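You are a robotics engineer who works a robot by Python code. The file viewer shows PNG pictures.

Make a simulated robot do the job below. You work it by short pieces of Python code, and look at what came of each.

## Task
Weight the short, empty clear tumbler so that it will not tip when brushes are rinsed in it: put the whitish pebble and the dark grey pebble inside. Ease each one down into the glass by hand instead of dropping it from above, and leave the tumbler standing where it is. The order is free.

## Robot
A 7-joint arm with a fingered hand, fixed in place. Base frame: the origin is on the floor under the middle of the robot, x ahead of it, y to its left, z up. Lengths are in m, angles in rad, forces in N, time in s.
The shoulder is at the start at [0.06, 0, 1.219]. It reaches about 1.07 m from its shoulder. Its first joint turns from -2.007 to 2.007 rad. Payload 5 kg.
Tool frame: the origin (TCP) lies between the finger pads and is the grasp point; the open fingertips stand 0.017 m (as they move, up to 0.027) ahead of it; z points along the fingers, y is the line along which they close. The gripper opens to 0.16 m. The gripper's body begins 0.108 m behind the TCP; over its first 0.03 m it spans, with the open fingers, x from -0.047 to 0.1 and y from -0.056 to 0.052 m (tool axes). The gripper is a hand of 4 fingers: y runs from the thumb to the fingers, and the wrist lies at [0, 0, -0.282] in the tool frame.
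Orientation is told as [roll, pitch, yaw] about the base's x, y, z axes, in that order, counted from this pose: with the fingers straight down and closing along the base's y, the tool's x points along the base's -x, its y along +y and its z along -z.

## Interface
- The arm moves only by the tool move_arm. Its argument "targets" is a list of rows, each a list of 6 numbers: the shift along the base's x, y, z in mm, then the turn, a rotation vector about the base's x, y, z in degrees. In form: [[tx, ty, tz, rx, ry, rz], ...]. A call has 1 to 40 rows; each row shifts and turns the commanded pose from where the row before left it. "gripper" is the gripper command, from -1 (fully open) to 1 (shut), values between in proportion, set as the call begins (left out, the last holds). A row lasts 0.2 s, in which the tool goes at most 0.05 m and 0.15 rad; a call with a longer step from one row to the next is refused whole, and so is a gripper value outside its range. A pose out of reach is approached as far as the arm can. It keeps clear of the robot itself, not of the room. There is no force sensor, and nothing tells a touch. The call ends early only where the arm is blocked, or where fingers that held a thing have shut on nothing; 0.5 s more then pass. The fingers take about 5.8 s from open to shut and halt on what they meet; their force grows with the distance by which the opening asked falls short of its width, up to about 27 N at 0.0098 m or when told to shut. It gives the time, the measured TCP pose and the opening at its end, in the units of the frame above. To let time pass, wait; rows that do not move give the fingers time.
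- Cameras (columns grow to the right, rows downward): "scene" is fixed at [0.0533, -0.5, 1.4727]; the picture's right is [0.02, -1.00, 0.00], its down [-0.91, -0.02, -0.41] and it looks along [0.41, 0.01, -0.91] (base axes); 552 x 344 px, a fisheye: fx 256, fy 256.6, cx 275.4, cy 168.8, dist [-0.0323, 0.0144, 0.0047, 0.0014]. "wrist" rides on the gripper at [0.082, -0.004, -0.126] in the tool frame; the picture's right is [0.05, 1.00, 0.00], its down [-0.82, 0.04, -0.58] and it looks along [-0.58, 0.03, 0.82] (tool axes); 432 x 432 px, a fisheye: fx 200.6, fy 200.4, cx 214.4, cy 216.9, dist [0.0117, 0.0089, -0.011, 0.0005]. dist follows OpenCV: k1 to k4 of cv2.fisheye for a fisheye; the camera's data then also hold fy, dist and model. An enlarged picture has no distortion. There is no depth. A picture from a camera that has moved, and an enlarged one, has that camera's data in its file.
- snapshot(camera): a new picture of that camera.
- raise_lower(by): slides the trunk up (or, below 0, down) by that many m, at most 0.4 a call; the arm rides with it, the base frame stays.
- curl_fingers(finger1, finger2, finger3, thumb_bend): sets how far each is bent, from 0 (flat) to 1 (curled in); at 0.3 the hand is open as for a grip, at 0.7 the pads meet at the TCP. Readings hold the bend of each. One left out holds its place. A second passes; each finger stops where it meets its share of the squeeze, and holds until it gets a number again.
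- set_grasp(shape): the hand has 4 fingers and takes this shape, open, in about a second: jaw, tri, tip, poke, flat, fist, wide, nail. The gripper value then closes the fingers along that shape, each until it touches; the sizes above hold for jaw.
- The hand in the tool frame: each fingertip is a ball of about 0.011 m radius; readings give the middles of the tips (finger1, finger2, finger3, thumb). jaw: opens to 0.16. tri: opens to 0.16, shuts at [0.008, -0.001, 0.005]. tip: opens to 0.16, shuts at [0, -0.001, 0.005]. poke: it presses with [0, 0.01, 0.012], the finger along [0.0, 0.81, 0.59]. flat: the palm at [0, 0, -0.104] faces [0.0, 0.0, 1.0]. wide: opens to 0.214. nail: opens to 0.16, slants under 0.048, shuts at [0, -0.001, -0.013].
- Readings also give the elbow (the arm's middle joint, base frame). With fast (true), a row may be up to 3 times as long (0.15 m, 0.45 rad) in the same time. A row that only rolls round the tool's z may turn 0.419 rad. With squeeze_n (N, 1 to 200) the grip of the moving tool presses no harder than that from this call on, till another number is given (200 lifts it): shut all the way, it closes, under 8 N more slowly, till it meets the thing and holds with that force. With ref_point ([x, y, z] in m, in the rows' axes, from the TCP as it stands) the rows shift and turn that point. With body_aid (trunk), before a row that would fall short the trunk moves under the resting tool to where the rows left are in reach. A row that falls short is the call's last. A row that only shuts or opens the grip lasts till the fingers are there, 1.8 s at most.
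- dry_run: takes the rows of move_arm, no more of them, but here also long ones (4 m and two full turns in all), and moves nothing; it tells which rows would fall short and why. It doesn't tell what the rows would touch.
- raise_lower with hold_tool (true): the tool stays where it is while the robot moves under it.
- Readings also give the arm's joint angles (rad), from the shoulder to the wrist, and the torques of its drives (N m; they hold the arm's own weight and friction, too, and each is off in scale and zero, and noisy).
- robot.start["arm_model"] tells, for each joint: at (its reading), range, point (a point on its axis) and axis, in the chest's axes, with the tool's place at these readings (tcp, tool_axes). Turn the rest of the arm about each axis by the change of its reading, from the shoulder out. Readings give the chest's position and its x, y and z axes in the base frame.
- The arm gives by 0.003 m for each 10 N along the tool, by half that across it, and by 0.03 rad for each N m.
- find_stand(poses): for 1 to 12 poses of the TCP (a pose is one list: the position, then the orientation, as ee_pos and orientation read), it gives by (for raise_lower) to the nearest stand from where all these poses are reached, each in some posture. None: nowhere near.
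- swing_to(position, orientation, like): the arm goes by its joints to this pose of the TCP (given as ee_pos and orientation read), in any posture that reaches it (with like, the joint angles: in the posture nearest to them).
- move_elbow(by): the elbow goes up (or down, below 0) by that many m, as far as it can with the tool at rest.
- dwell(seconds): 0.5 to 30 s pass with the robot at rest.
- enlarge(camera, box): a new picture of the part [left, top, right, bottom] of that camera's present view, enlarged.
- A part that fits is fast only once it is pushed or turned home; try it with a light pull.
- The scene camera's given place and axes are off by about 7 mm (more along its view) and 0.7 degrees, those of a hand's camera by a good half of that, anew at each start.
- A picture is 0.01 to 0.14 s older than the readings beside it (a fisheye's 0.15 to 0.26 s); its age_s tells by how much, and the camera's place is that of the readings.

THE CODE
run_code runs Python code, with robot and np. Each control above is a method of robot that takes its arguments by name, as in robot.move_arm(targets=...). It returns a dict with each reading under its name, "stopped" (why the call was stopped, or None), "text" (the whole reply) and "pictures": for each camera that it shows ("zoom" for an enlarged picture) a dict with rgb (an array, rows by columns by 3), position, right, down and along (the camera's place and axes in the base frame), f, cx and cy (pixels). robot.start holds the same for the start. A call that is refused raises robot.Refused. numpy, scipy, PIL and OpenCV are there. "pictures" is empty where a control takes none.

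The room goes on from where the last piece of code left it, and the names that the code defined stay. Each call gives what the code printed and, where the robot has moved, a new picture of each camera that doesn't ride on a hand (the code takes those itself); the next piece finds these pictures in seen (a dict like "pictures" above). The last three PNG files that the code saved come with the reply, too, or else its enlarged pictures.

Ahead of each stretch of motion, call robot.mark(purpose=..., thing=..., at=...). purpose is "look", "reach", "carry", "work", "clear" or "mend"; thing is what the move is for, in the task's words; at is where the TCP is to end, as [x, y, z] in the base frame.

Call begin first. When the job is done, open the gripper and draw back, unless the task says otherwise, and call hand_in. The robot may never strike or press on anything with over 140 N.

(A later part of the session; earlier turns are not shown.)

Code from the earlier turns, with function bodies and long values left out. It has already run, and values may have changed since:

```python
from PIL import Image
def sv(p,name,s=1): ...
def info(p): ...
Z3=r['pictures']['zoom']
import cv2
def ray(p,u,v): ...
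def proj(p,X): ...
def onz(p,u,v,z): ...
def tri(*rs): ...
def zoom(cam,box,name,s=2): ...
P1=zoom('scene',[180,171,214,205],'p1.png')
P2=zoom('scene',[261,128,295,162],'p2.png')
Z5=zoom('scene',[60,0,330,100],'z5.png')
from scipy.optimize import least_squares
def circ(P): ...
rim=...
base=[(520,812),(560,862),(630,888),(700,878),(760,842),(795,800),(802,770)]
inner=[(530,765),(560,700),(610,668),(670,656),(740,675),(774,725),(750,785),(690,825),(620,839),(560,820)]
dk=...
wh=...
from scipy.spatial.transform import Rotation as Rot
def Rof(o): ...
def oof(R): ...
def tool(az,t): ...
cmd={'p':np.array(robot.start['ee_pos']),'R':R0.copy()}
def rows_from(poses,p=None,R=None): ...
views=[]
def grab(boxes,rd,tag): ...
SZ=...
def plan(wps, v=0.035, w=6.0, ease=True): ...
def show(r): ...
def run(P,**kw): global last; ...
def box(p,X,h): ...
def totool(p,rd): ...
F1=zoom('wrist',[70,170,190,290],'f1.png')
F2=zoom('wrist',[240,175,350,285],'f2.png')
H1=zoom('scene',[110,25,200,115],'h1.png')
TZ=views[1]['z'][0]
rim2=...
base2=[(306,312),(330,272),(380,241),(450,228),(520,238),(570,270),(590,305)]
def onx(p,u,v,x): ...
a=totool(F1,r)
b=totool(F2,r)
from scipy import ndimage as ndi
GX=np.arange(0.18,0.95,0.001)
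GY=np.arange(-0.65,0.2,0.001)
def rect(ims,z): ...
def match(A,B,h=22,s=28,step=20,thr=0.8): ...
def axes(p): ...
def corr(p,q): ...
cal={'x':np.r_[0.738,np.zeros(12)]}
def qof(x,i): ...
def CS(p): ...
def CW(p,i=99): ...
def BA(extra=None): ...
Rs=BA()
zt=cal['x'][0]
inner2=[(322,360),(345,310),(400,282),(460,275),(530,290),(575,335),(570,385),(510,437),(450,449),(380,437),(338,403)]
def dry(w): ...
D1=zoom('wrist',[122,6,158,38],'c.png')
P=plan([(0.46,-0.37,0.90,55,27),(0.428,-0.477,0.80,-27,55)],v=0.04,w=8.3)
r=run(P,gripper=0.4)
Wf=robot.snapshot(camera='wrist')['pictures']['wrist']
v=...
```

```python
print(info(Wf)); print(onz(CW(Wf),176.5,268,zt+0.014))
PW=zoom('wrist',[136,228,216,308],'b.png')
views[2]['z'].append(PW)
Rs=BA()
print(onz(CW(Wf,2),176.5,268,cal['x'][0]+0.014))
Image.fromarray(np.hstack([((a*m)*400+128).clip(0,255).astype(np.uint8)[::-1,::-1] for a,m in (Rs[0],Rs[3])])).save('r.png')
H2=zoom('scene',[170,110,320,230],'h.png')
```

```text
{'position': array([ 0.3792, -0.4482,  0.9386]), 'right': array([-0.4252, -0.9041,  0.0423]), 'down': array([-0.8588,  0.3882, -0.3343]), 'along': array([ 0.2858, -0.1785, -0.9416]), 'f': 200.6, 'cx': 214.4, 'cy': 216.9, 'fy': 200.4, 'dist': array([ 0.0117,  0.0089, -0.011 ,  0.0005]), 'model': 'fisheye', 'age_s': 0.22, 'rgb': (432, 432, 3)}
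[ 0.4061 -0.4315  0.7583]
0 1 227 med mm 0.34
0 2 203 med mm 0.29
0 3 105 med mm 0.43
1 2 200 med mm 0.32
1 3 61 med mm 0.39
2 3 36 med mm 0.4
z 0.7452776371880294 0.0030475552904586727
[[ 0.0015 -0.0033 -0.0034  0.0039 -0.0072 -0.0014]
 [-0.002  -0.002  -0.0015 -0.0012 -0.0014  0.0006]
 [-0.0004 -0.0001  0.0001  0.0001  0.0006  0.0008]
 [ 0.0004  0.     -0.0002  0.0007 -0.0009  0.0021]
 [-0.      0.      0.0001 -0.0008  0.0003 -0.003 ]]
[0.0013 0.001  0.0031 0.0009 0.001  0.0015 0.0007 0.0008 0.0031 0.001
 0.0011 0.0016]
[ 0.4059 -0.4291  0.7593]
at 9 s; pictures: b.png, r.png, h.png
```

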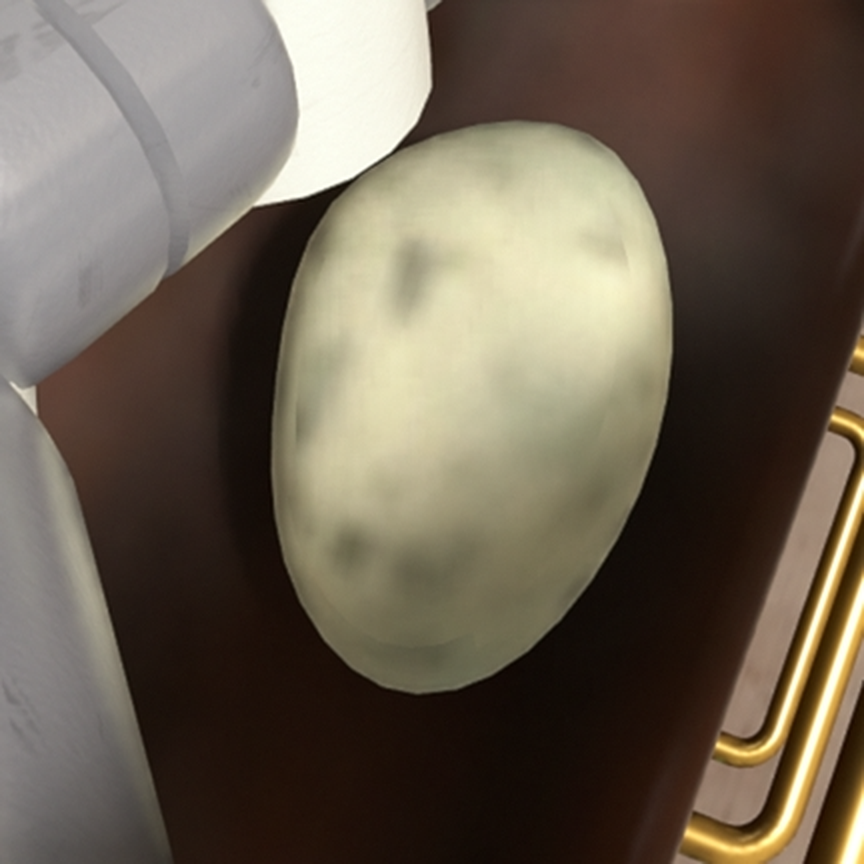

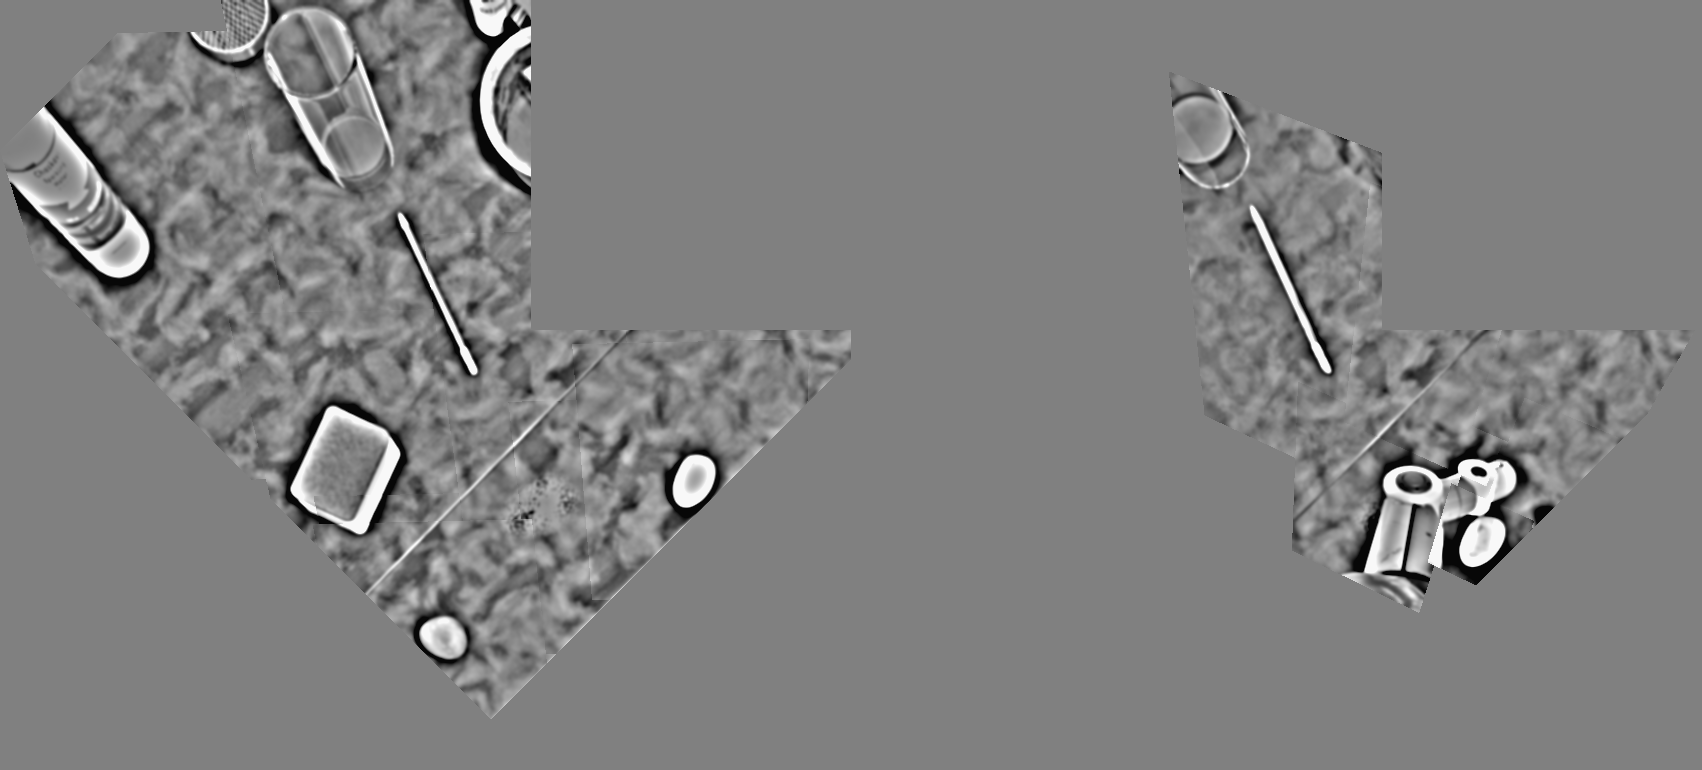

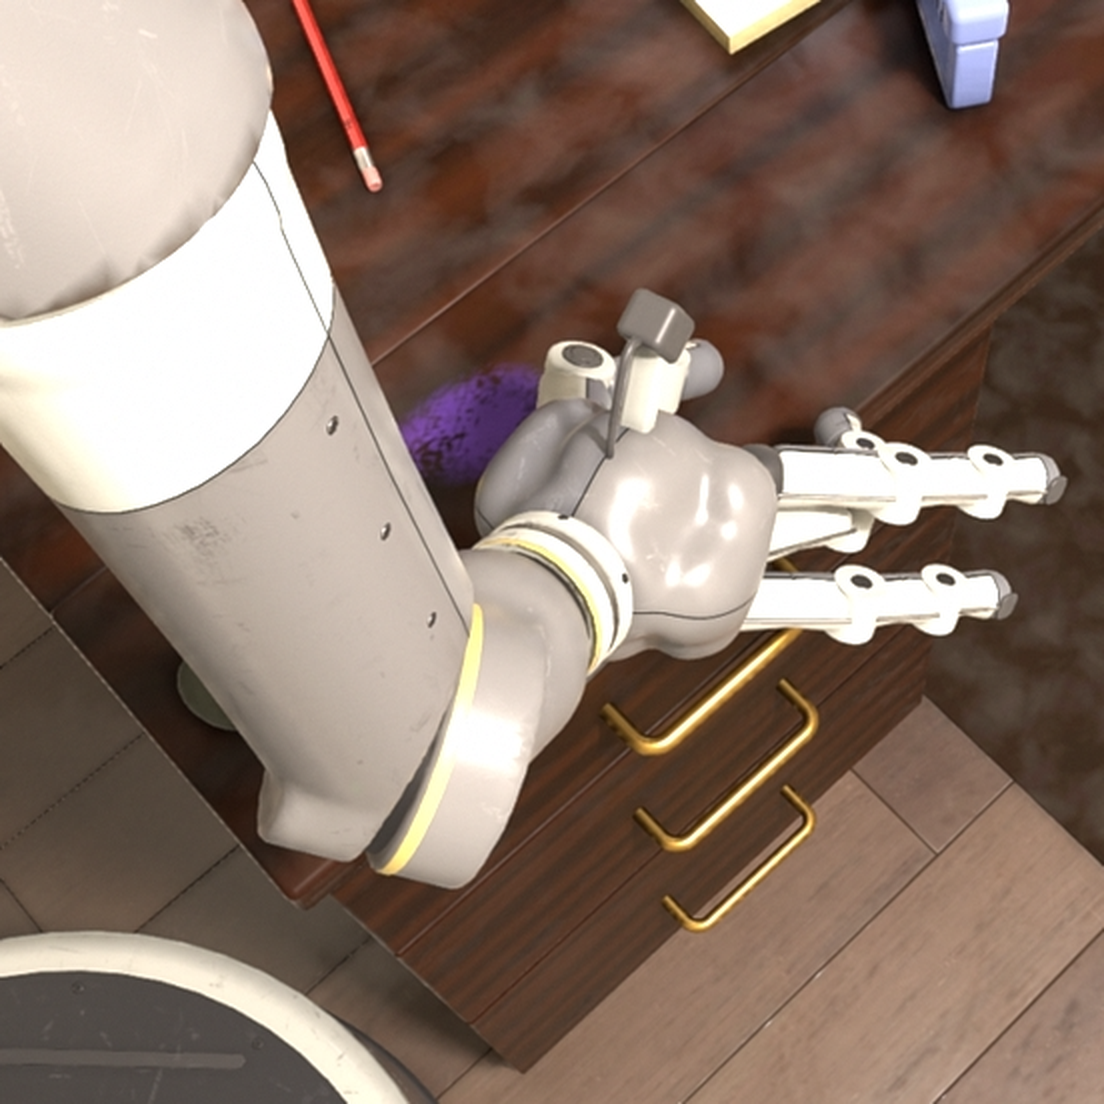

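```python
from PIL import ImageDraw
FT=zoom('wrist',[148,180,198,230],'ft.png');FF=zoom('wrist',[236,183,286,233],'ff.png');FG=zoom('wrist',[350,170,400,220],'fg.png')
im=Image.new('RGB',(864*2,864));im.paste(Image.open('ft.png'),(0,0));im.paste(Image.open('ff.png'),(864,0));im.save('f.png')
def outline(p,pts,s=2,rng=5,n=72):
    pts=np.array(pts,float)/s-0.25; c=pts.mean(0)
    from scipy.interpolate import CubicSpline
    a=np.arctan2(*(pts-c).T[::-1]);o=np.argsort(a);a=a[o];rr=np.linalg.norm(pts-c,axis=1)[o]
    sp=CubicSpline(np.r_[a,a[0]+2*np.pi],np.r_[rr,rr[0]],bc_type='periodic')
    I=p['rgb'].astype(float);out=[]
    for t in np.linspace(0,2*np.pi,n,endpoint=False):
        rs=sp(t)+np.arange(-rng,rng,0.2);xy=c+rs[:,None]*[np.cos(t),np.sin(t)]
        pr=np.array([ndi.map_coordinates(I[...,k],[xy[:,1],xy[:,0]],order=1,mode='nearest') for k in range(3)])
        g=np.linalg.norm(ndi.gaussian_filter1d(pr,3,axis=1,order=1),axis=0);out.append(xy[g.argmax()])
    return np.array(out)
oW0=outline(P2,wh,rng=3)
oW1=outline(views[1]['z'][1],[(487,515),(500,470),(545,449),(600,472),(640,520),(661,580),(645,615),(600,629),(545,612),(503,567)],rng=3)
oW2=outline(PW,[(272,460),(290,295),(335,200),(420,140),(530,121),(620,160),(672,310),(650,470),(585,590),(500,670),(425,693),(340,658),(290,575)])
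import itertools
def basis(n,L=4):
    return np.array([n[:,0]**a*n[:,1]**b*n[:,2]**(l-a-b) for l in (L-1,L) for a in range(l+1) for b in range(l+1-a)]).T
def planes(p,o):
    D=np.array([ray(p,*q)[1] for q in o]);D=ndi.gaussian_filter1d(D,0.6,axis=0,mode='wrap');T=np.roll(D,-1,0)-np.roll(D,1,0);N=np.cross(D,T);N/=np.linalg.norm(N,axis=1)[:,None]
    N*=-np.sign(N@D.mean(0))[:,None];return N,N@p['position']
rng_=np.random.default_rng(0);NS=rng_.normal(size=(300,3));NS/=np.linalg.norm(NS,axis=1)[:,None]
def supp(q,n): return np.linalg.norm((n@Rot.from_rotvec([q[3],q[4],0]).as_matrix())*q[:3],axis=1)+basis(n)@q[5:]
def Rz(a): return Rot.from_rotvec([0,0,a]).as_matrix()
def fitpeb(groups,init,ax):
    k=len(groups);zt=cal['x'][0]
    def f(x):
        q=x[3*k+1:];e=[]
        for g,G in enumerate(groups):
            c=np.r_[x[3*g:3*g+2],x[3*k]]
            for N,h in G: e.append((supp(q,N@Rz(x[3*g+2]))+N@c-h)/0.0005)
        e.append((x[3*k]-supp(q,np.array([[0,0,-1.]]))-zt)/0.0001);e.append(basis(NS)@q[5:]/0.004)
        return np.concatenate(e)
    s=least_squares(f,np.r_[np.ravel(init),zt+ax[2],ax,0,0,np.zeros(25)],x_scale=0.01,loss='soft_l1')
    print('pose',s.x[:3*k+1],'axes',s.x[3*k+1:3*k+6],'rms',np.sqrt(np.mean(s.fun[:-301]**2))*0.5)
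    return dict(c=np.r_[s.x[3*k-3:3*k-1],s.x[3*k]],yaw=s.x[3*k-1],q=s.x[3*k+1:])
def surf(m,N):
    R=Rz(m['yaw']);n=N@R;H=lambda v:np.linalg.norm(v,axis=1)*supp(m['q'],v/np.linalg.norm(v,axis=1)[:,None])
    return np.array([(H(n+1e-4*e)-H(n-1e-4*e))/2e-4 for e in np.eye(3)]).T@R.T+m['c']
MW=fitpeb([[planes(CS(P2),oW0),planes(CW(views[1]['z'][1],1),oW1)],[planes(CW(PW,2),oW2)]],[[0.46,-0.493,-0.47],[0.406,-0.429,-0.55]],[0.027,0.018,0.014])
for i,vv in enumerate(views): print({k:x for k,x in totool(CW(vv['full']),vv['rd']).items() if k in('position','right','down','along')})
im=Image.fromarray(PW['rgb']).resize((864,864));d=ImageDraw.Draw(im)
for u,w in oW2*2+.5: d.ellipse([u-2,w-2,u+2,w+2],fill='red')
im.save('b.png')
```

```text
pose [ 0.4608 -0.4947 -0.5925  0.4068 -0.4287 -0.596   0.757 ] axes [ 0.0267  0.0189  0.0128 -0.0965 -0.0912] rms 0.1507338421510358
{'position': array([ 0.0867, -0.0054, -0.1242]), 'right': array([0.0513, 0.9986, 0.0028]), 'down': array([-0.8137,  0.0435, -0.5796]), 'along': array([-0.5789,  0.0276,  0.8149])}
{'position': array([ 0.0848, -0.0048, -0.1232]), 'right': array([ 0.0521,  0.9986, -0.0011]), 'down': array([-0.8157,  0.0419, -0.577 ]), 'along': array([-0.5761,  0.0311,  0.8168])}
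{'position': array([ 0.0843, -0.0076, -0.1261]), 'right': array([ 0.0494,  0.9988, -0.0008]), 'down': array([-0.8161,  0.0399, -0.5765]), 'along': array([-0.5759,  0.0291,  0.8171])}
at 9 s; pictures: fg.png, f.png, b.png
```

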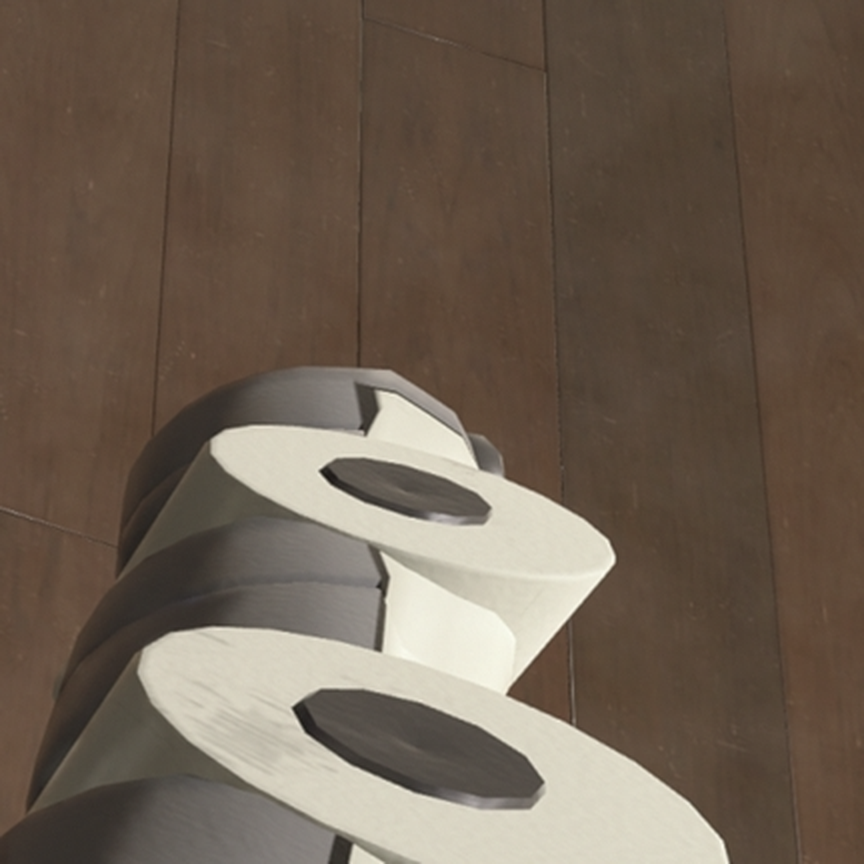

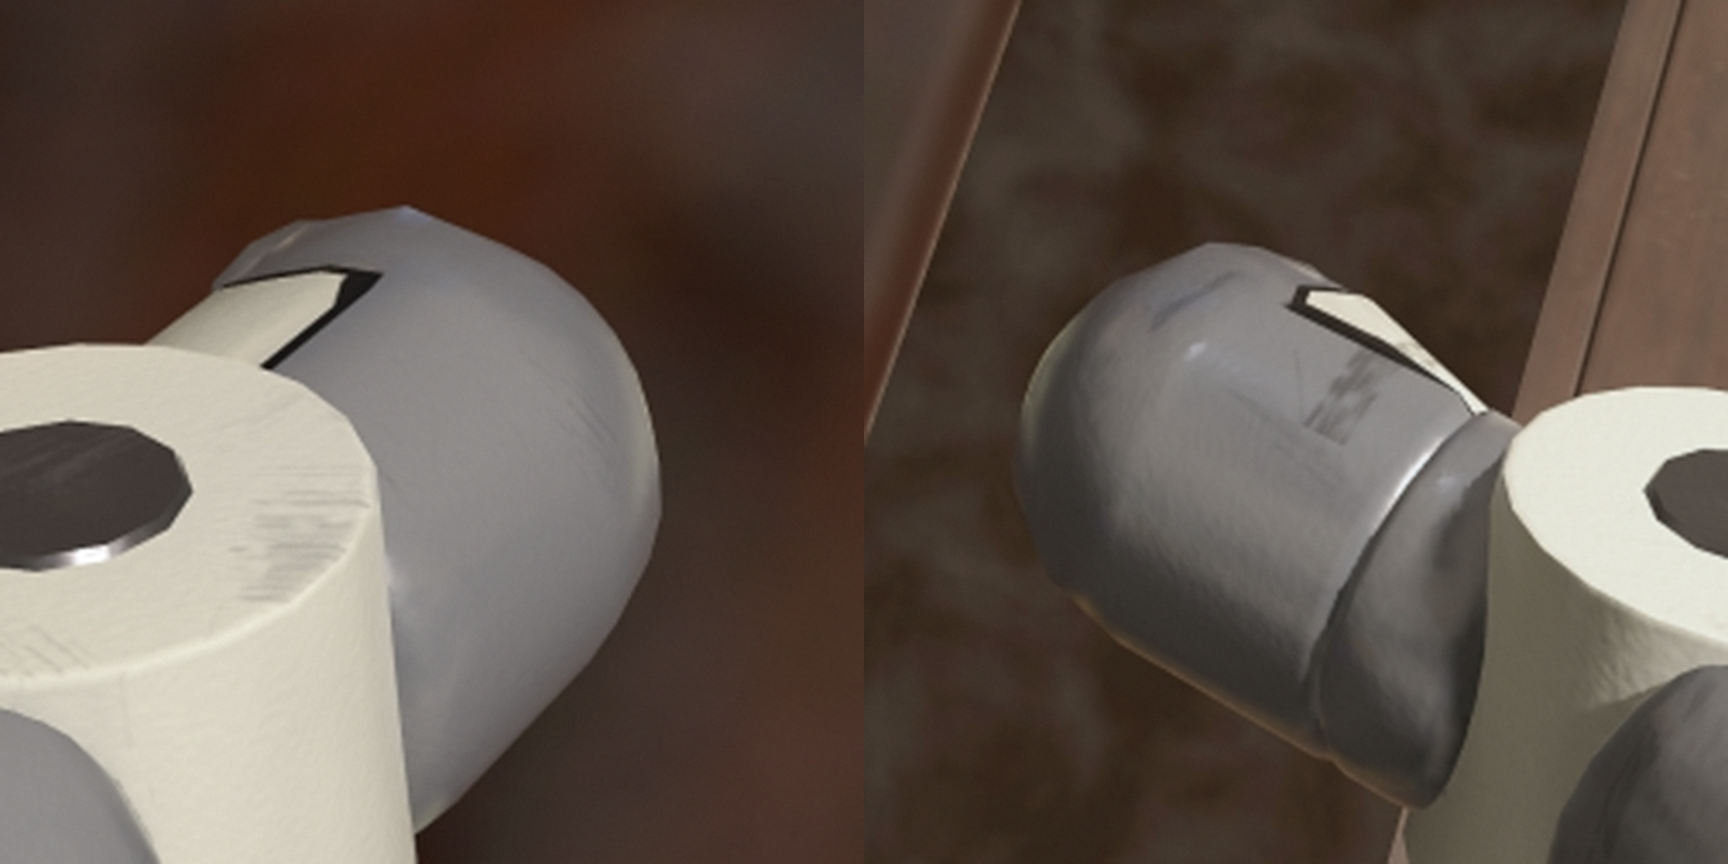

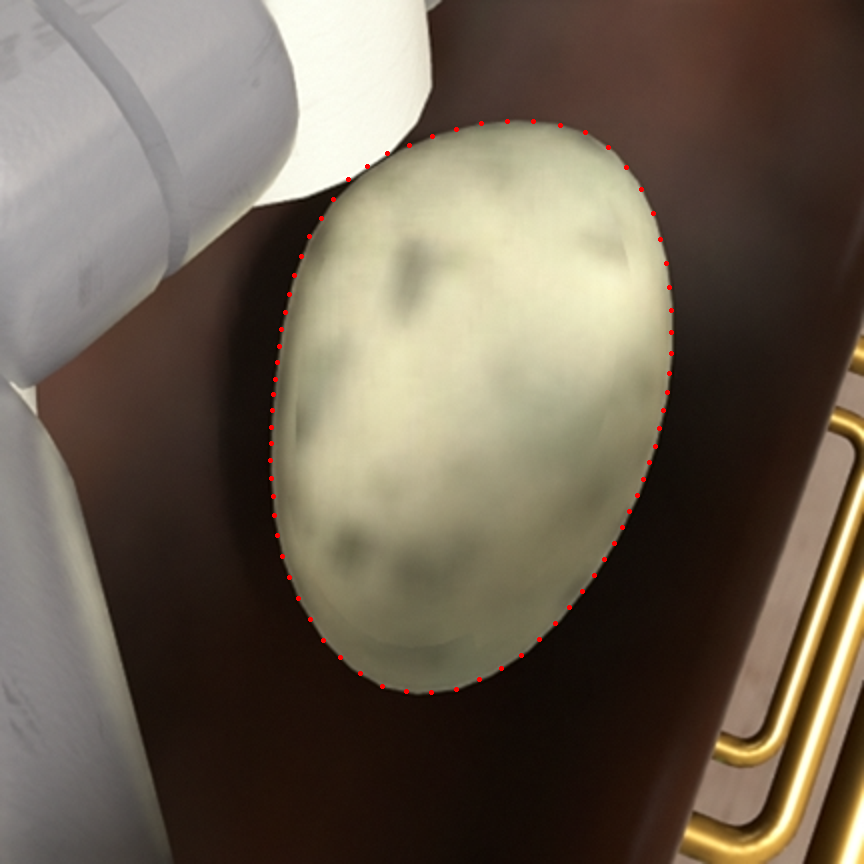

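```python
def ball(p,pts):
    D=np.array([ray(p,u/2-.25,v/2-.25)[1] for u,v in pts]);a=np.linalg.lstsq(D,np.ones(len(D)),rcond=None)[0]
    return a/np.linalg.norm(a),np.arccos(1/np.linalg.norm(a))
tp=[(480,240),(545,267),(610,335),(645,415),(660,505),(640,580),(590,660)]
fp=[(u-864,v) for u,v in [(1205,243),(1110,285),(1060,335),(1025,400),(1014,480),(1048,575),(1115,637)]]
rd=views[2]['rd'];Rt=Rof(rd['orientation'])
Cs=np.mean([totool(CW(vv['full']),vv['rd'])['position'] for vv in views],0);print(Cs)
for n,p,pts in(('thumb',FT,tp),('finger',FF,fp)):
    q=totool(CW(p),rd);d,a=ball(q,pts)
    for zz in (0.004,0.0063):
        L=(zz-Cs[2])/d[2];print(n,Cs+d*L,'r',L*np.sin(a),'world',CW(p,2)['position']+ball(CW(p,2),pts)[0]*L)
print('cmd tips',[cmd['p']+cmd['R']@np.array(rd['fingertips'][k]) for k in (3,1)])
print('read tips',[np.array(rd['ee_pos'])+Rt@np.array(rd['fingertips'][k]) for k in (3,1)])
def pinch(m,az,phi,rb=0.011):
    # az: azimuth the hand points along; returns ball centres with equal friction angles
    def pts(a):
        N=np.array([[np.cos(t),np.sin(t),0] for t in np.radians([a+90+phi,a-90-phi])]);return surf(m,N)+rb*N
    B=pts(az);d=B[1]-B[0];return B,np.degrees(np.arctan2(d[1],d[0]))+90
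for phi in (20,25,30,35,40):
    for az in (-44,-38,-32,-26):
        B,a2=pinch(MW,az,phi);u=np.array([[np.cos(np.radians(a2)),np.sin(np.radians(a2)),0]])
        print(phi,az,round(a2,1),'mid',B.mean(0),'z',B[:,2],'sep',round(np.linalg.norm(B[1]-B[0])*1000,1),'hang',((surf(MW,u)-B.mean(0))@u[0]*1000).round(1))
print(surf(MW,np.array([[0,0,1.],[0,0,-1]])))
```

```text
[ 0.0852 -0.0059 -0.1245]
thumb [ 0.0017 -0.0361  0.004 ] r 0.012266813511521991 world [ 0.4453 -0.4454  0.7981]
thumb [ 0.0002 -0.0366  0.0063] r 0.012486382364201184 world [ 0.4465 -0.4454  0.7955]
finger [0.0035 0.0323 0.004 ] r 0.010214929200087736 world [ 0.4156 -0.507   0.7997]
finger [0.0021 0.033  0.0063] r 0.010397770512752655 world [ 0.4162 -0.5081  0.7972]
cmd tips [array([ 0.4476, -0.4454,  0.7977]), array([ 0.4173, -0.5098,  0.797 ])]
read tips [array([ 0.4459, -0.4464,  0.7967]), array([ 0.4158, -0.5109,  0.796 ])]
20 -44 -51.6 mid [ 0.3968 -0.4187  0.7559] z [0.7556 0.7562] sep 54.6 hang [39.7]
20 -38 -42.0 mid [ 0.3952 -0.4195  0.7559] z [0.7557 0.7562] sep 53.2 hang [40.3]
20 -32 -31.7 mid [ 0.3938 -0.4207  0.756 ] z [0.7557 0.7562] sep 52.6 hang [40.5]
20 -26 -21.4 mid [ 0.3929 -0.4221  0.756 ] z [0.7557 0.7563] sep 52.9 hang [40.2]
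25 -44 -50.7 mid [ 0.3939 -0.4163  0.7559] z [0.7557 0.7562] sep 51.5 hang [43.3]
25 -38 -41.1 mid [ 0.3921 -0.4174  0.7559] z [0.7557 0.7562] sep 50.1 hang [44.1]
25 -32 -31.2 mid [ 0.3906 -0.4188  0.756 ] z [0.7557 0.7562] sep 49.5 hang [44.2]
25 -26 -21.2 mid [ 0.3895 -0.4205  0.756 ] z [0.7558 0.7562] sep 49.8 hang [43.9]
30 -44 -49.5 mid [ 0.3913 -0.4142  0.7559] z [0.7557 0.7562] sep 47.8 hang [46.7]
30 -38 -40.1 mid [ 0.3893 -0.4155  0.7559] z [0.7557 0.7562] sep 46.5 hang [47.5]
30 -32 -30.5 mid [ 0.3876 -0.4171  0.756 ] z [0.7558 0.7562] sep 45.9 hang [47.6]
30 -26 -21.1 mid [ 0.3865 -0.419   0.756 ] z [0.7558 0.7562] sep 46.3 hang [47.2]
35 -44 -48.3 mid [ 0.3887 -0.4124  0.7559] z [0.7557 0.7561] sep 43.8 hang [49.8]
35 -38 -39.1 mid [ 0.3867 -0.4138  0.7559] z [0.7557 0.7562] sep 42.6 hang [50.5]
35 -32 -29.9 mid [ 0.3851 -0.4156  0.756 ] z [0.7558 0.7562] sep 42.2 hang [50.6]
35 -26 -21.1 mid [ 0.3839 -0.4176  0.756 ] z [0.7558 0.7562] sep 42.6 hang [50.1]
40 -44 -47.2 mid [ 0.3864 -0.4108  0.7559] z [0.7557 0.7561] sep 39.4 hang [52.6]
40 -38 -38.2 mid [ 0.3844 -0.4124  0.756 ] z [0.7558 0.7561] sep 38.4 hang [53.2]
40 -32 -29.5 mid [ 0.3828 -0.4143  0.756 ] z [0.7558 0.7562] sep 38.2 hang [53.1]
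40 -26 -21.1 mid [ 0.3818 -0.4164  0.756 ] z [0.7558 0.7562] sep 38.7 hang [52.6]
[[ 0.4106 -0.4331  0.7697]
 [ 0.4034 -0.4243  0.7453]]
at 9 s; pictures: none, as the robot has not moved
```

```python
G=(0.3843,-0.4159,0.7618)
robot.mark(purpose='reach',thing='whitish pebble',at=list(G))
P=plan([(0.389,-0.422,0.792,-30,55),(*G,-30,55)],v=0.016);print(P)
r=run(P,gripper=0.5)
Wf=robot.snapshot(camera='wrist')['pictures']['wrist']
v=grab([[145,110,285,250],box(Wf,[0.47,-0.34,zt],50),box(Wf,[0.52,-0.42,zt],50),box(Wf,[0.5,-0.5,zt],50)],r,'atW')
sv(Wf,'a.png',2); sv(v['z'][0],'b.png',2)
```

```text
[[  0.4244  -0.4719   0.8    -27.3105  55.    ]
 [  0.4172  -0.4616   0.7997 -27.9336  55.    ]
 [  0.4082  -0.4489   0.7988 -28.7043  55.    ]
 [  0.3992  -0.4362   0.7971 -29.4313  55.    ]
 [  0.3904  -0.4239   0.7932 -29.9745  55.    ]
 [  0.3858  -0.4177   0.7804 -30.      55.    ]
 [  0.3845  -0.4161   0.768  -30.      55.    ]
 [  0.3843  -0.4159   0.7618 -30.      55.    ]]
{'stopped': None, 'time': 11.5, 'ee_pos': [0.3835, -0.4173, 0.7669], 'orientation': [-0.017, 0.969, 2.604], 'width': 0.0399, 'bend': [0.02, 0.6, 0.02, 0.6], 'fingertips': [[0.0303, 0.1225, -0.0135], [0.0, 0.0296, 0.0052], [-0.0304, 0.1225, -0.0131], [0.0002, -0.032, 0.0036]], 'joint angles': [1.084, 1.215, -0.087, 2.159, 2.161, 1.424, -2.035], 'elbow': [0.2341, -0.3363, 1.3155], 'chest position': [-0.0015, -0.0003, 1.2191]}
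err mm [-0.8 -1.4  5.1] deg [ 0.2158 -0.729  -0.0014]
at 11 s; pictures: scene, a.png, b.png
```

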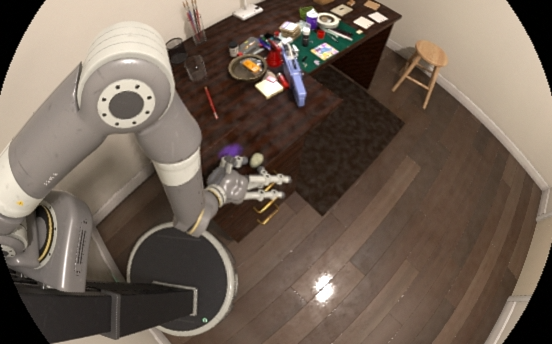

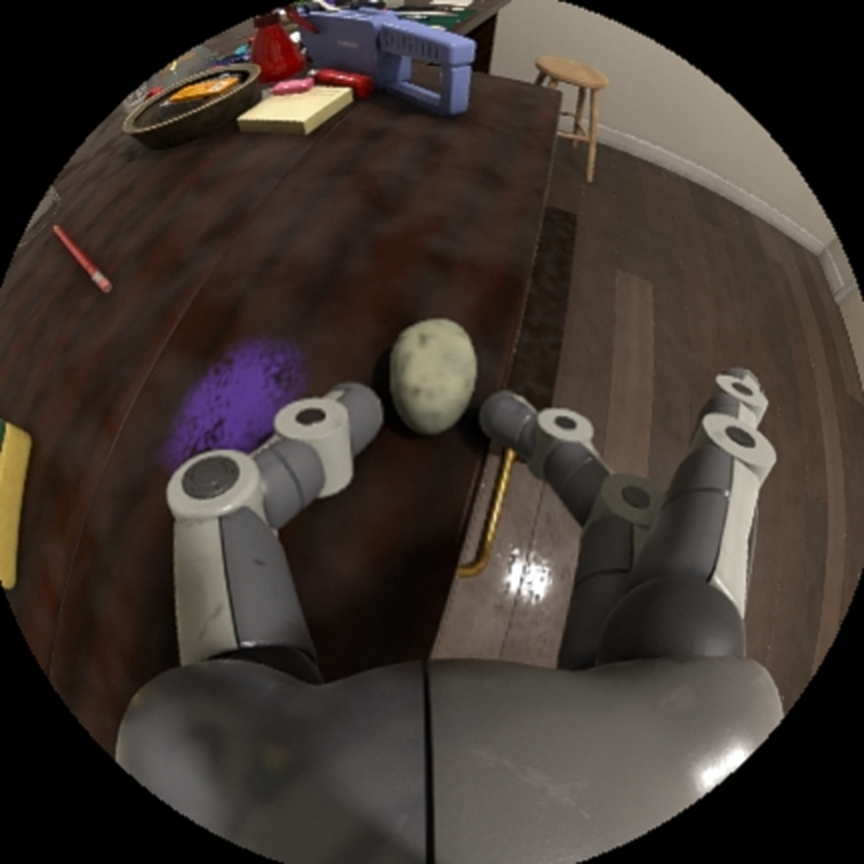

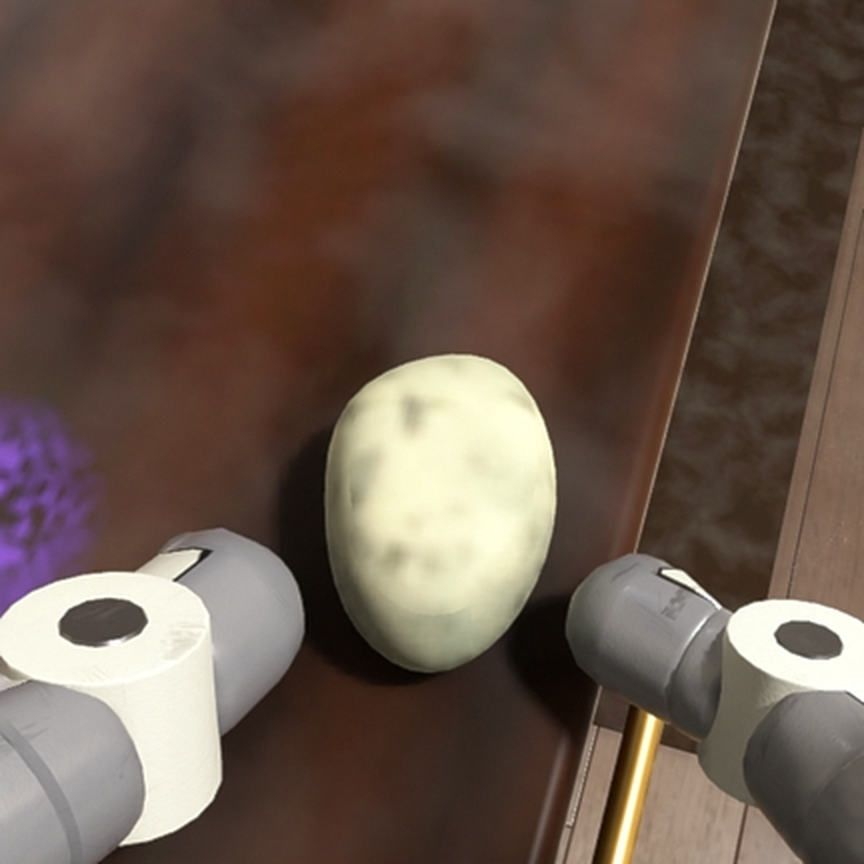

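```python
print(last['text'])
PW3=v['z'][0]
oW3=outline(PW3,[(325,495),(335,425),(370,380),(450,354),(510,372),(545,425),(556,495),(540,580),(495,642),(432,672),(375,652),(337,585)])
Rs=BA()
MW=fitpeb([[planes(CS(P2),oW0),planes(CW(views[1]['z'][1],1),oW1)],[planes(CW(PW,2),oW2),planes(CW(PW3,3),oW3)]],[[0.46,-0.493,-0.47],[0.406,-0.429,-0.55]],[0.027,0.018,0.014])
print(totool(CW(Wf),r)['position'],CW(Wf,3)['position'],CW(views[2]['full'],2)['position'])
for n,pts,L in (('thumb',[(222,528),(265,547),(292,577),(304,615),(297,648),(272,680)],0.1565),('finger',[(636,552),(598,568),(573,596),(565,630),(578,660),(602,686)],0.1590)):
    d,a=ball(CW(PW3,3),pts);print(n,CW(PW3,3)['position']+d*L,L*np.sin(a))
# block on the -x side of the hand, from two scene views
a=totool(CS(H1),views[1]['rd']);b=totool(CS(Z5),views[0]['rd'])
print(tri(ray(a,535/2,257/2),ray(b,97/2,433/2)),tri(ray(a,575/2,261/2),ray(b,113/2,434/2)),tri(ray(a,640/2,360/2),ray(b,153/2,473/2)))
for uv in ((535,257),(575,261),(640,360),(628,385)):
    o,d=ray(a,uv[0]/2,uv[1]/2);print([o+d*(y-o[1])/d[1] for y in(-0.02,0,0.02)])
H2=zoom('scene',[190,130,300,230],'h.png')
```

```text
time: 11.5
ee_pos: [0.3835, -0.4173, 0.7669]
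orientation: [-0.017, 0.969, 2.604]
width: 0.0399
shape: tip
bend: [0.02, 0.6, 0.02, 0.6]
fingertips: [[0.0303, 0.1225, -0.0135], [0.0, 0.0296, 0.0052], [-0.0304, 0.1225, -0.0131], [0.0002, -0.032, 0.0036]]
joint angles: [1.084, 1.215, -0.087, 2.159, 2.161, 1.424, -2.035]
joint torques: [-2.46, -15.02, -3.29, -1.56, 0.1, -0.73, -0.18]
elbow: [0.2341, -0.3363, 1.3155]
joints allow a turn about the tool's z of: [5.76, -1.92]
trunk travel left (down, up): [-0.828, 0.162]
chest position: [-0.0015, -0.0003, 1.2191]
chest axes: [[1.0, 0.0, 0.0003], [0.0, 1.0, -0.0003], [-0.0003, 0.0003, 1.0]]
0 1 224 med mm 0.32
0 2 209 med mm 0.31
0 3 101 med mm 0.42
0 4 85 med mm 0.45
1 2 200 med mm 0.31
1 3 62 med mm 0.4
1 4 62 med mm 0.51
2 3 36 med mm 0.49
2 4 33 med mm 0.66
3 4 65 med mm 0.37
z 0.7451162356366656 0.002928469589065856
[[ 0.0016 -0.0036 -0.0026  0.0038 -0.0076 -0.002 ]
 [-0.0021 -0.0022 -0.0012 -0.0005 -0.0008  0.0003]
 [-0.0005 -0.0002  0.     -0.0004  0.0002  0.0007]
 [ 0.0004  0.0002 -0.0001  0.0004 -0.0009  0.0021]
 [-0.0003  0.0002  0.0001 -0.0013 -0.0005 -0.0031]
 [ 0.0002 -0.0001 -0.      0.0013  0.0011  0.0003]]
[0.0012 0.001  0.0031 0.0009 0.0009 0.0014 0.0006 0.0008 0.003  0.0009
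 0.0009 0.0015]
pose [ 0.4611 -0.4944 -0.5895  0.4071 -0.4285 -0.5848  0.7568] axes [ 0.0267  0.0189  0.0127 -0.0832 -0.0865] rms 0.15148691762291033
[ 0.0827 -0.0074 -0.1249] [ 0.3379 -0.3842  0.906 ] [ 0.3817 -0.4466  0.9402]
thumb [ 0.4028 -0.3899  0.7637] 0.012300742860907923
finger [ 0.3737 -0.4435  0.7628] 0.010349040305280582
(array([-0.0632,  0.0047, -0.1503]), [0.0001, 0.0001]) (array([-0.0658, -0.0048, -0.1486]), [0.0003, 0.0003]) (array([-0.0593, -0.0131, -0.1254]), [0.0005, 0.0005])
[array([-0.0428, -0.02  , -0.1719]), array([-0.0595,  0.    , -0.1543]), array([-0.0761,  0.02  , -0.1368])]
[array([-0.0531, -0.02  , -0.1622]), array([-0.0702,  0.    , -0.1442]), array([-0.0874,  0.02  , -0.1262])]
[array([-0.0528, -0.02  , -0.1324]), array([-0.0699,  0.    , -0.113 ]), array([-0.087 ,  0.02  , -0.0936])]
[array([-0.0442, -0.02  , -0.1321]), array([-0.061 ,  0.    , -0.1127]), array([-0.0777,  0.02  , -0.0932])]
at 11 s; pictures: h.png
```

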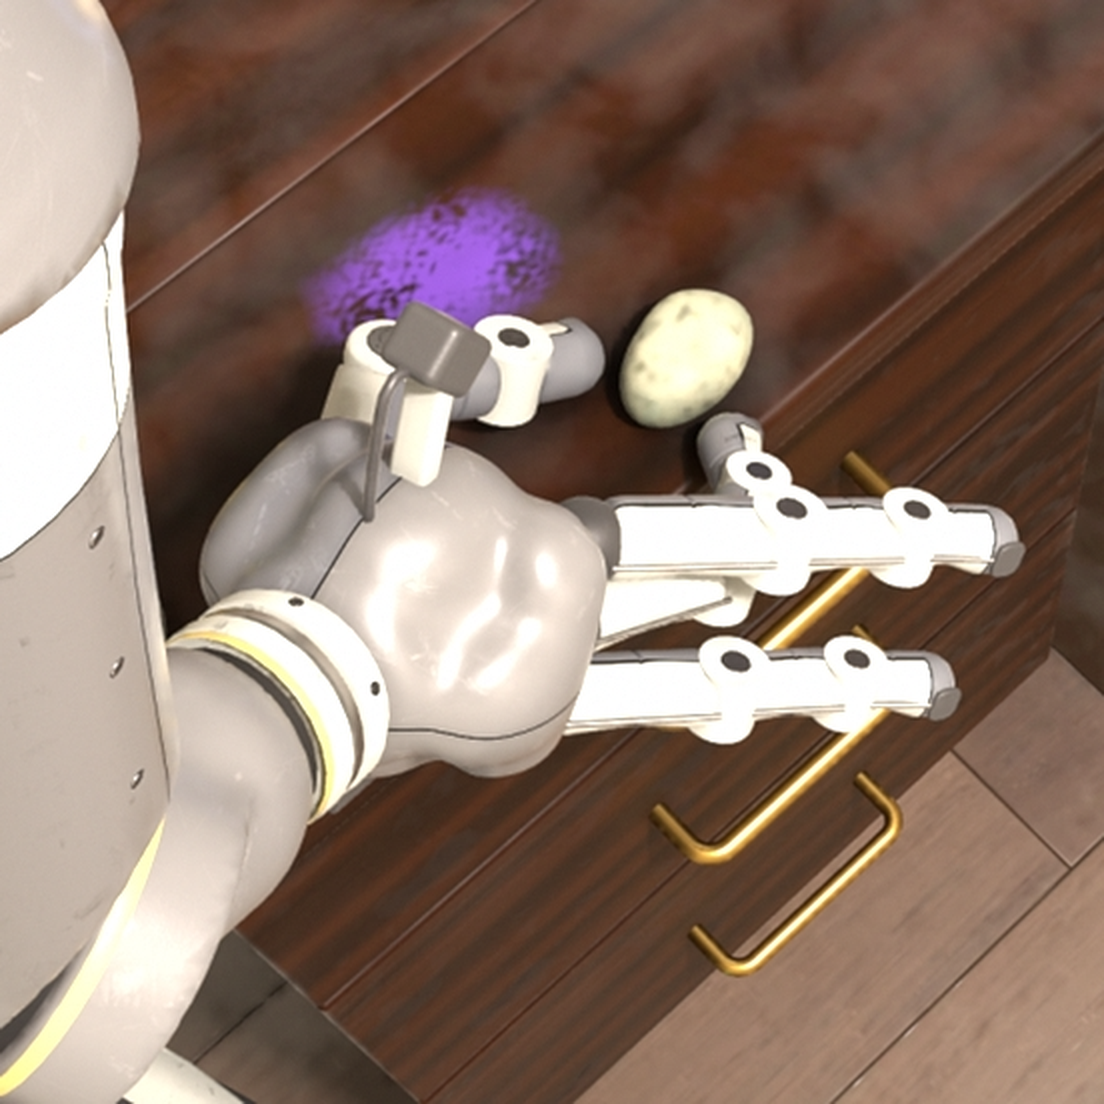

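```python
ex=lambda x:[(x[0]-0.751)/0.0003]
Rs=BA(ex);zt=cal['x'][0]
MW=fitpeb([[planes(CS(P2),oW0),planes(CW(views[1]['z'][1],1),oW1)],[planes(CW(PW,2),oW2),planes(CW(PW3,3),oW3)]],[[0.46,-0.493,-0.47],[0.406,-0.429,-0.55]],[0.027,0.018,0.014])
Cs=np.mean([totool(CW(vv['full']),vv['rd'])['position'] for vv in views],0);print(Cs)
TT=[]
for n,pts,zz in (('thumb',[(222,528),(265,547),(292,577),(304,615),(297,648),(272,680)],0.004),('finger',[(636,552),(598,568),(573,596),(565,630),(578,660),(602,686)],0.006)):
    d,a=ball(totool(CW(PW3),r),pts);L=(zz-Cs[2])/d[2];w=CW(PW3,3)['position']+ball(CW(PW3,3),pts)[0]*L;TT.append(w);print(n,Cs+d*L,L,L*np.sin(a),w)
print('mid',np.mean(TT,0),'read',[np.array(r['ee_pos'])+Rof(r['orientation'])@np.array(r['fingertips'][k]) for k in (3,1)])
for phi in (26,28,30,32,35):
    B,a2=pinch(MW,-32,phi,0.0117);print(phi,a2,B.mean(0),np.linalg.norm(B[1]-B[0]))
```

```text
0 1 223 med mm 0.32
0 2 208 med mm 0.31
0 3 101 med mm 0.42
0 4 84 med mm 0.42
1 2 199 med mm 0.32
1 3 62 med mm 0.38
1 4 60 med mm 0.47
2 3 36 med mm 0.5
2 4 32 med mm 0.66
3 4 65 med mm 0.34
z 0.7509388327820058 0.0002984366380909959
[[ 0.0001 -0.003  -0.0072  0.0042 -0.0077 -0.0015]
 [-0.0019 -0.0011 -0.0071 -0.0004 -0.0008  0.0008]
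 [-0.0004 -0.0005  0.0002 -0.0003  0.0002  0.0008]
 [ 0.0004  0.0005 -0.      0.0001 -0.001   0.0021]
 [-0.0003  0.0002 -0.0001 -0.0013 -0.0005 -0.0032]
 [ 0.0003 -0.0002 -0.0002  0.0014  0.0012  0.0004]]
[0.0009 0.001  0.002  0.0008 0.0009 0.0013 0.0006 0.0005 0.0007 0.0009
 0.0009 0.0015]
pose [ 0.458  -0.4929 -0.5888  0.4042 -0.4272 -0.5855  0.7625] axes [ 0.0266  0.0189  0.0127 -0.0871 -0.0881] rms 0.15109066418904152
[ 0.0871 -0.0063 -0.1298]
thumb [-0.0001 -0.0336  0.004 ] 0.16197304850707311 0.012730918974116644 [ 0.4024 -0.3888  0.7642]
finger [0.0003 0.0297 0.006 ] 0.16513002877012772 0.010748033695153673 [ 0.3724 -0.4444  0.7627]
mid [ 0.3874 -0.4166  0.7635] read [array([ 0.4022, -0.3911,  0.7653]), array([ 0.3724, -0.4451,  0.7637])]
26 -30.89373736247248 [ 0.387  -0.4168  0.7619] 0.04970384192718911
28 -30.64912455149492 [ 0.3858 -0.4161  0.7619] 0.04829131284067964
30 -30.40690174380282 [ 0.3847 -0.4154  0.7619] 0.04682834801535701
32 -30.171366236808637 [ 0.3836 -0.4148  0.7619] 0.04532307680846468
35 -29.840065649786098 [ 0.3821 -0.4139  0.7619] 0.04300238782695267
at 11 s; pictures: none, as the robot has not moved
```

```python
G=(0.3815,-0.4143,0.7678)
robot.mark(purpose='reach',thing='whitish pebble',at=list(G))
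r=run(np.array([[*G,-30,55]]*2),gripper=1,squeeze_n=6)
print(r['joint torques'])
g1=zoom('wrist',[160,130,270,240],'b.png')
```

```text
{'stopped': None, 'time': 12.4, 'ee_pos': [0.3809, -0.4141, 0.769], 'orientation': [-0.004, 0.959, 2.615], 'width': 0.0174, 'bend': [0.03, 0.65, 0.03, 0.66], 'fingertips': [[0.0301, 0.1223, -0.0121], [-0.0003, 0.0205, 0.0069], [-0.03, 0.1225, -0.0124], [-0.0005, -0.0226, 0.0045]], 'joint angles': [1.08, 1.204, -0.091, 2.173, 2.164, 1.422, -2.04], 'elbow': [0.2375, -0.3329, 1.3205], 'chest position': [-0.0012, -0.0008, 1.2189]}
err mm [-0.6  0.2  1.2] deg [ 0.1406 -0.0198  0.0161]
[-2.78, -18.83, -1.23, -2.77, 0.0, 1.35, -0.18]
at 12 s; pictures: scene, b.png
```

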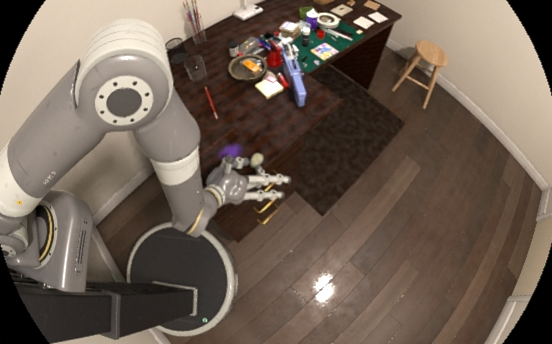

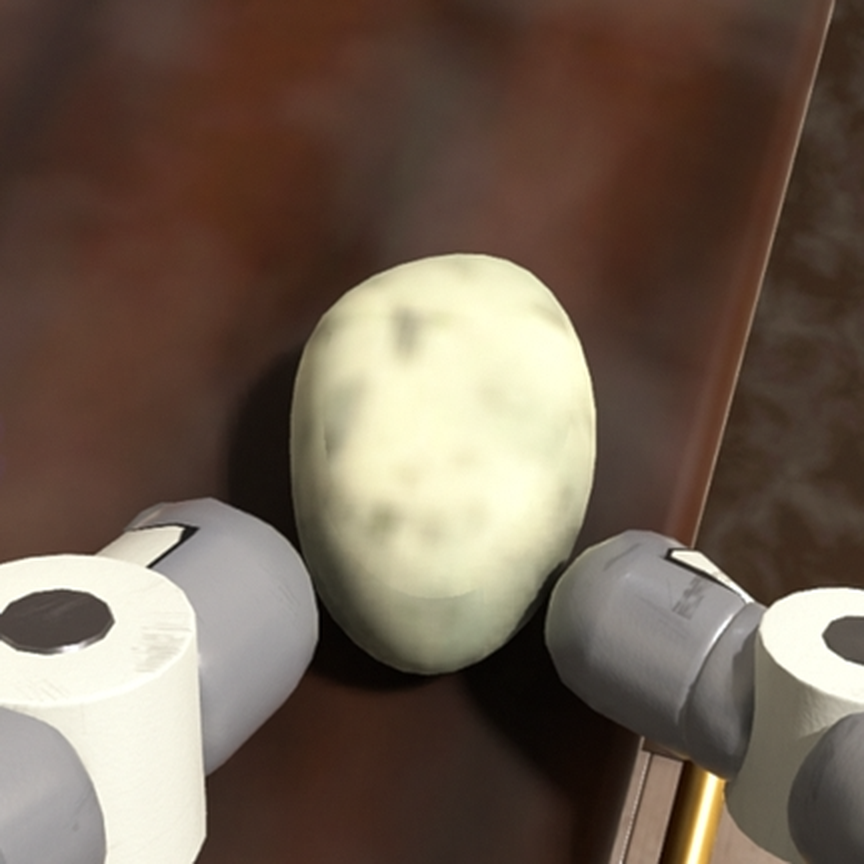

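```python
rr=robot.enlarge(camera='wrist',box=[160,130,270,240]);g2=rr['pictures']['zoom'];sv(g2,'b.png',2);print(rr['text'])
```

```text
3.59 times; it has an f, cx and cy of its own
at 12 s; pictures: b.png
```

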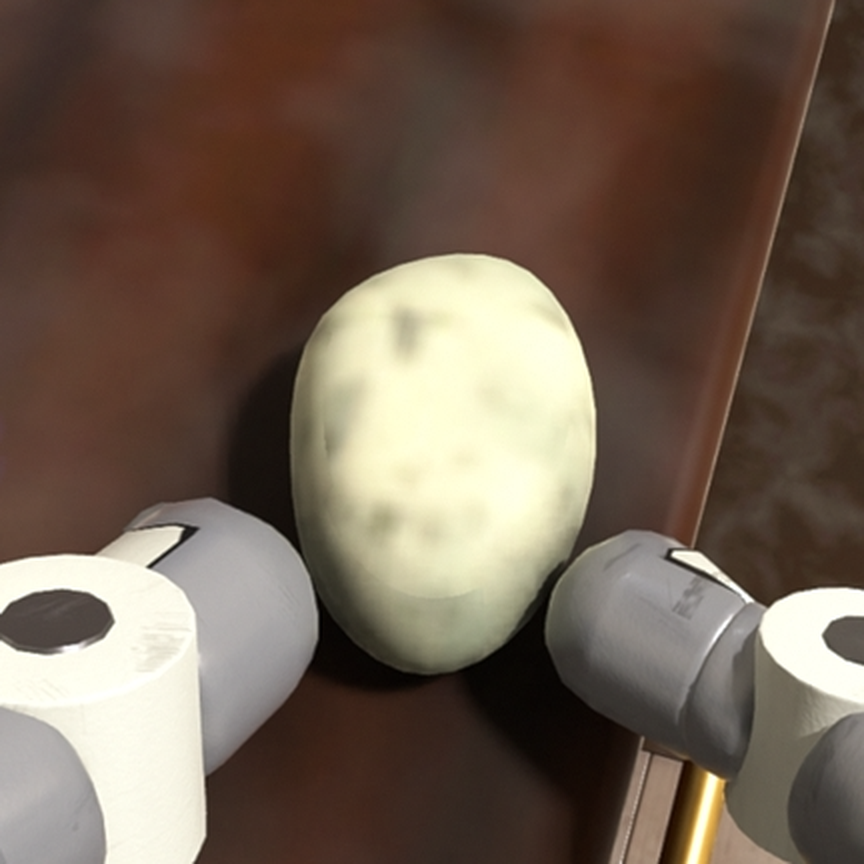

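```python
r=robot.dwell(seconds=0.5);show(r)
g2=zoom('wrist',[160,130,270,240],'b.png')
```

```text
{'stopped': None, 'time': 12.9, 'ee_pos': [0.3807, -0.4142, 0.769], 'orientation': [-0.002, 0.959, 2.617], 'width': 0.0139, 'bend': [0.07, 0.68, 0.07, 0.66], 'fingertips': [[0.0297, 0.119, -0.0103], [0.0, 0.0156, 0.0056], [-0.0302, 0.1185, -0.009], [0.0002, -0.0198, 0.0036]], 'joint angles': [1.08, 1.204, -0.091, 2.173, 2.164, 1.422, -2.04], 'elbow': [0.2375, -0.3329, 1.3205], 'chest position': [-0.0012, -0.0007, 1.2189]}
at 13 s; pictures: scene, b.png
```

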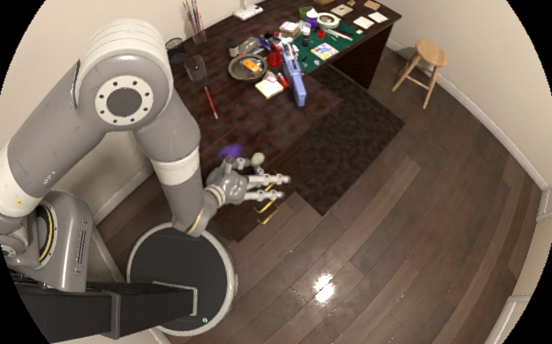

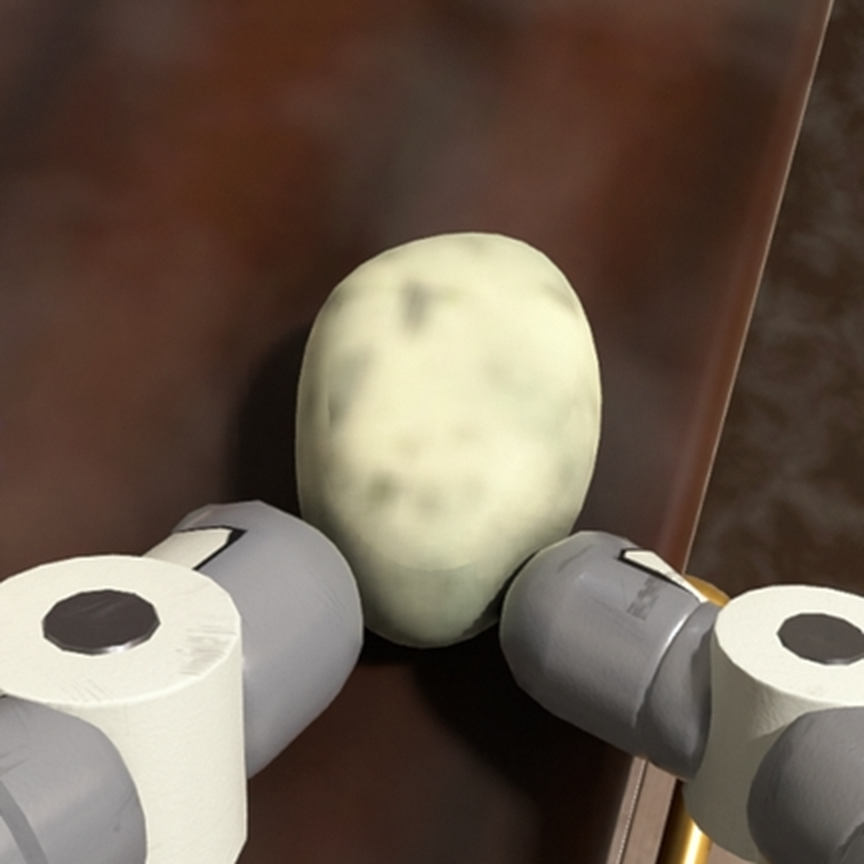

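```python
r=robot.dwell(seconds=0.5);show(r)
g3=zoom('wrist',[160,130,270,240],'b.png')
H2=zoom('scene',[230,143,280,193],'h.png')
```

```text
{'stopped': None, 'time': 13.4, 'ee_pos': [0.3807, -0.4142, 0.769], 'orientation': [-0.002, 0.959, 2.617], 'width': 0.0122, 'bend': [0.12, 0.69, 0.12, 0.67], 'fingertips': [[0.0303, 0.113, -0.0049], [-0.0002, 0.0145, 0.005], [-0.0301, 0.1131, -0.0052], [0.0002, -0.0181, 0.0023]], 'joint angles': [1.08, 1.204, -0.091, 2.173, 2.164, 1.422, -2.04], 'elbow': [0.2375, -0.3329, 1.3205], 'chest position': [-0.0012, -0.0008, 1.2189]}
at 13 s; pictures: scene, b.png, h.png
```

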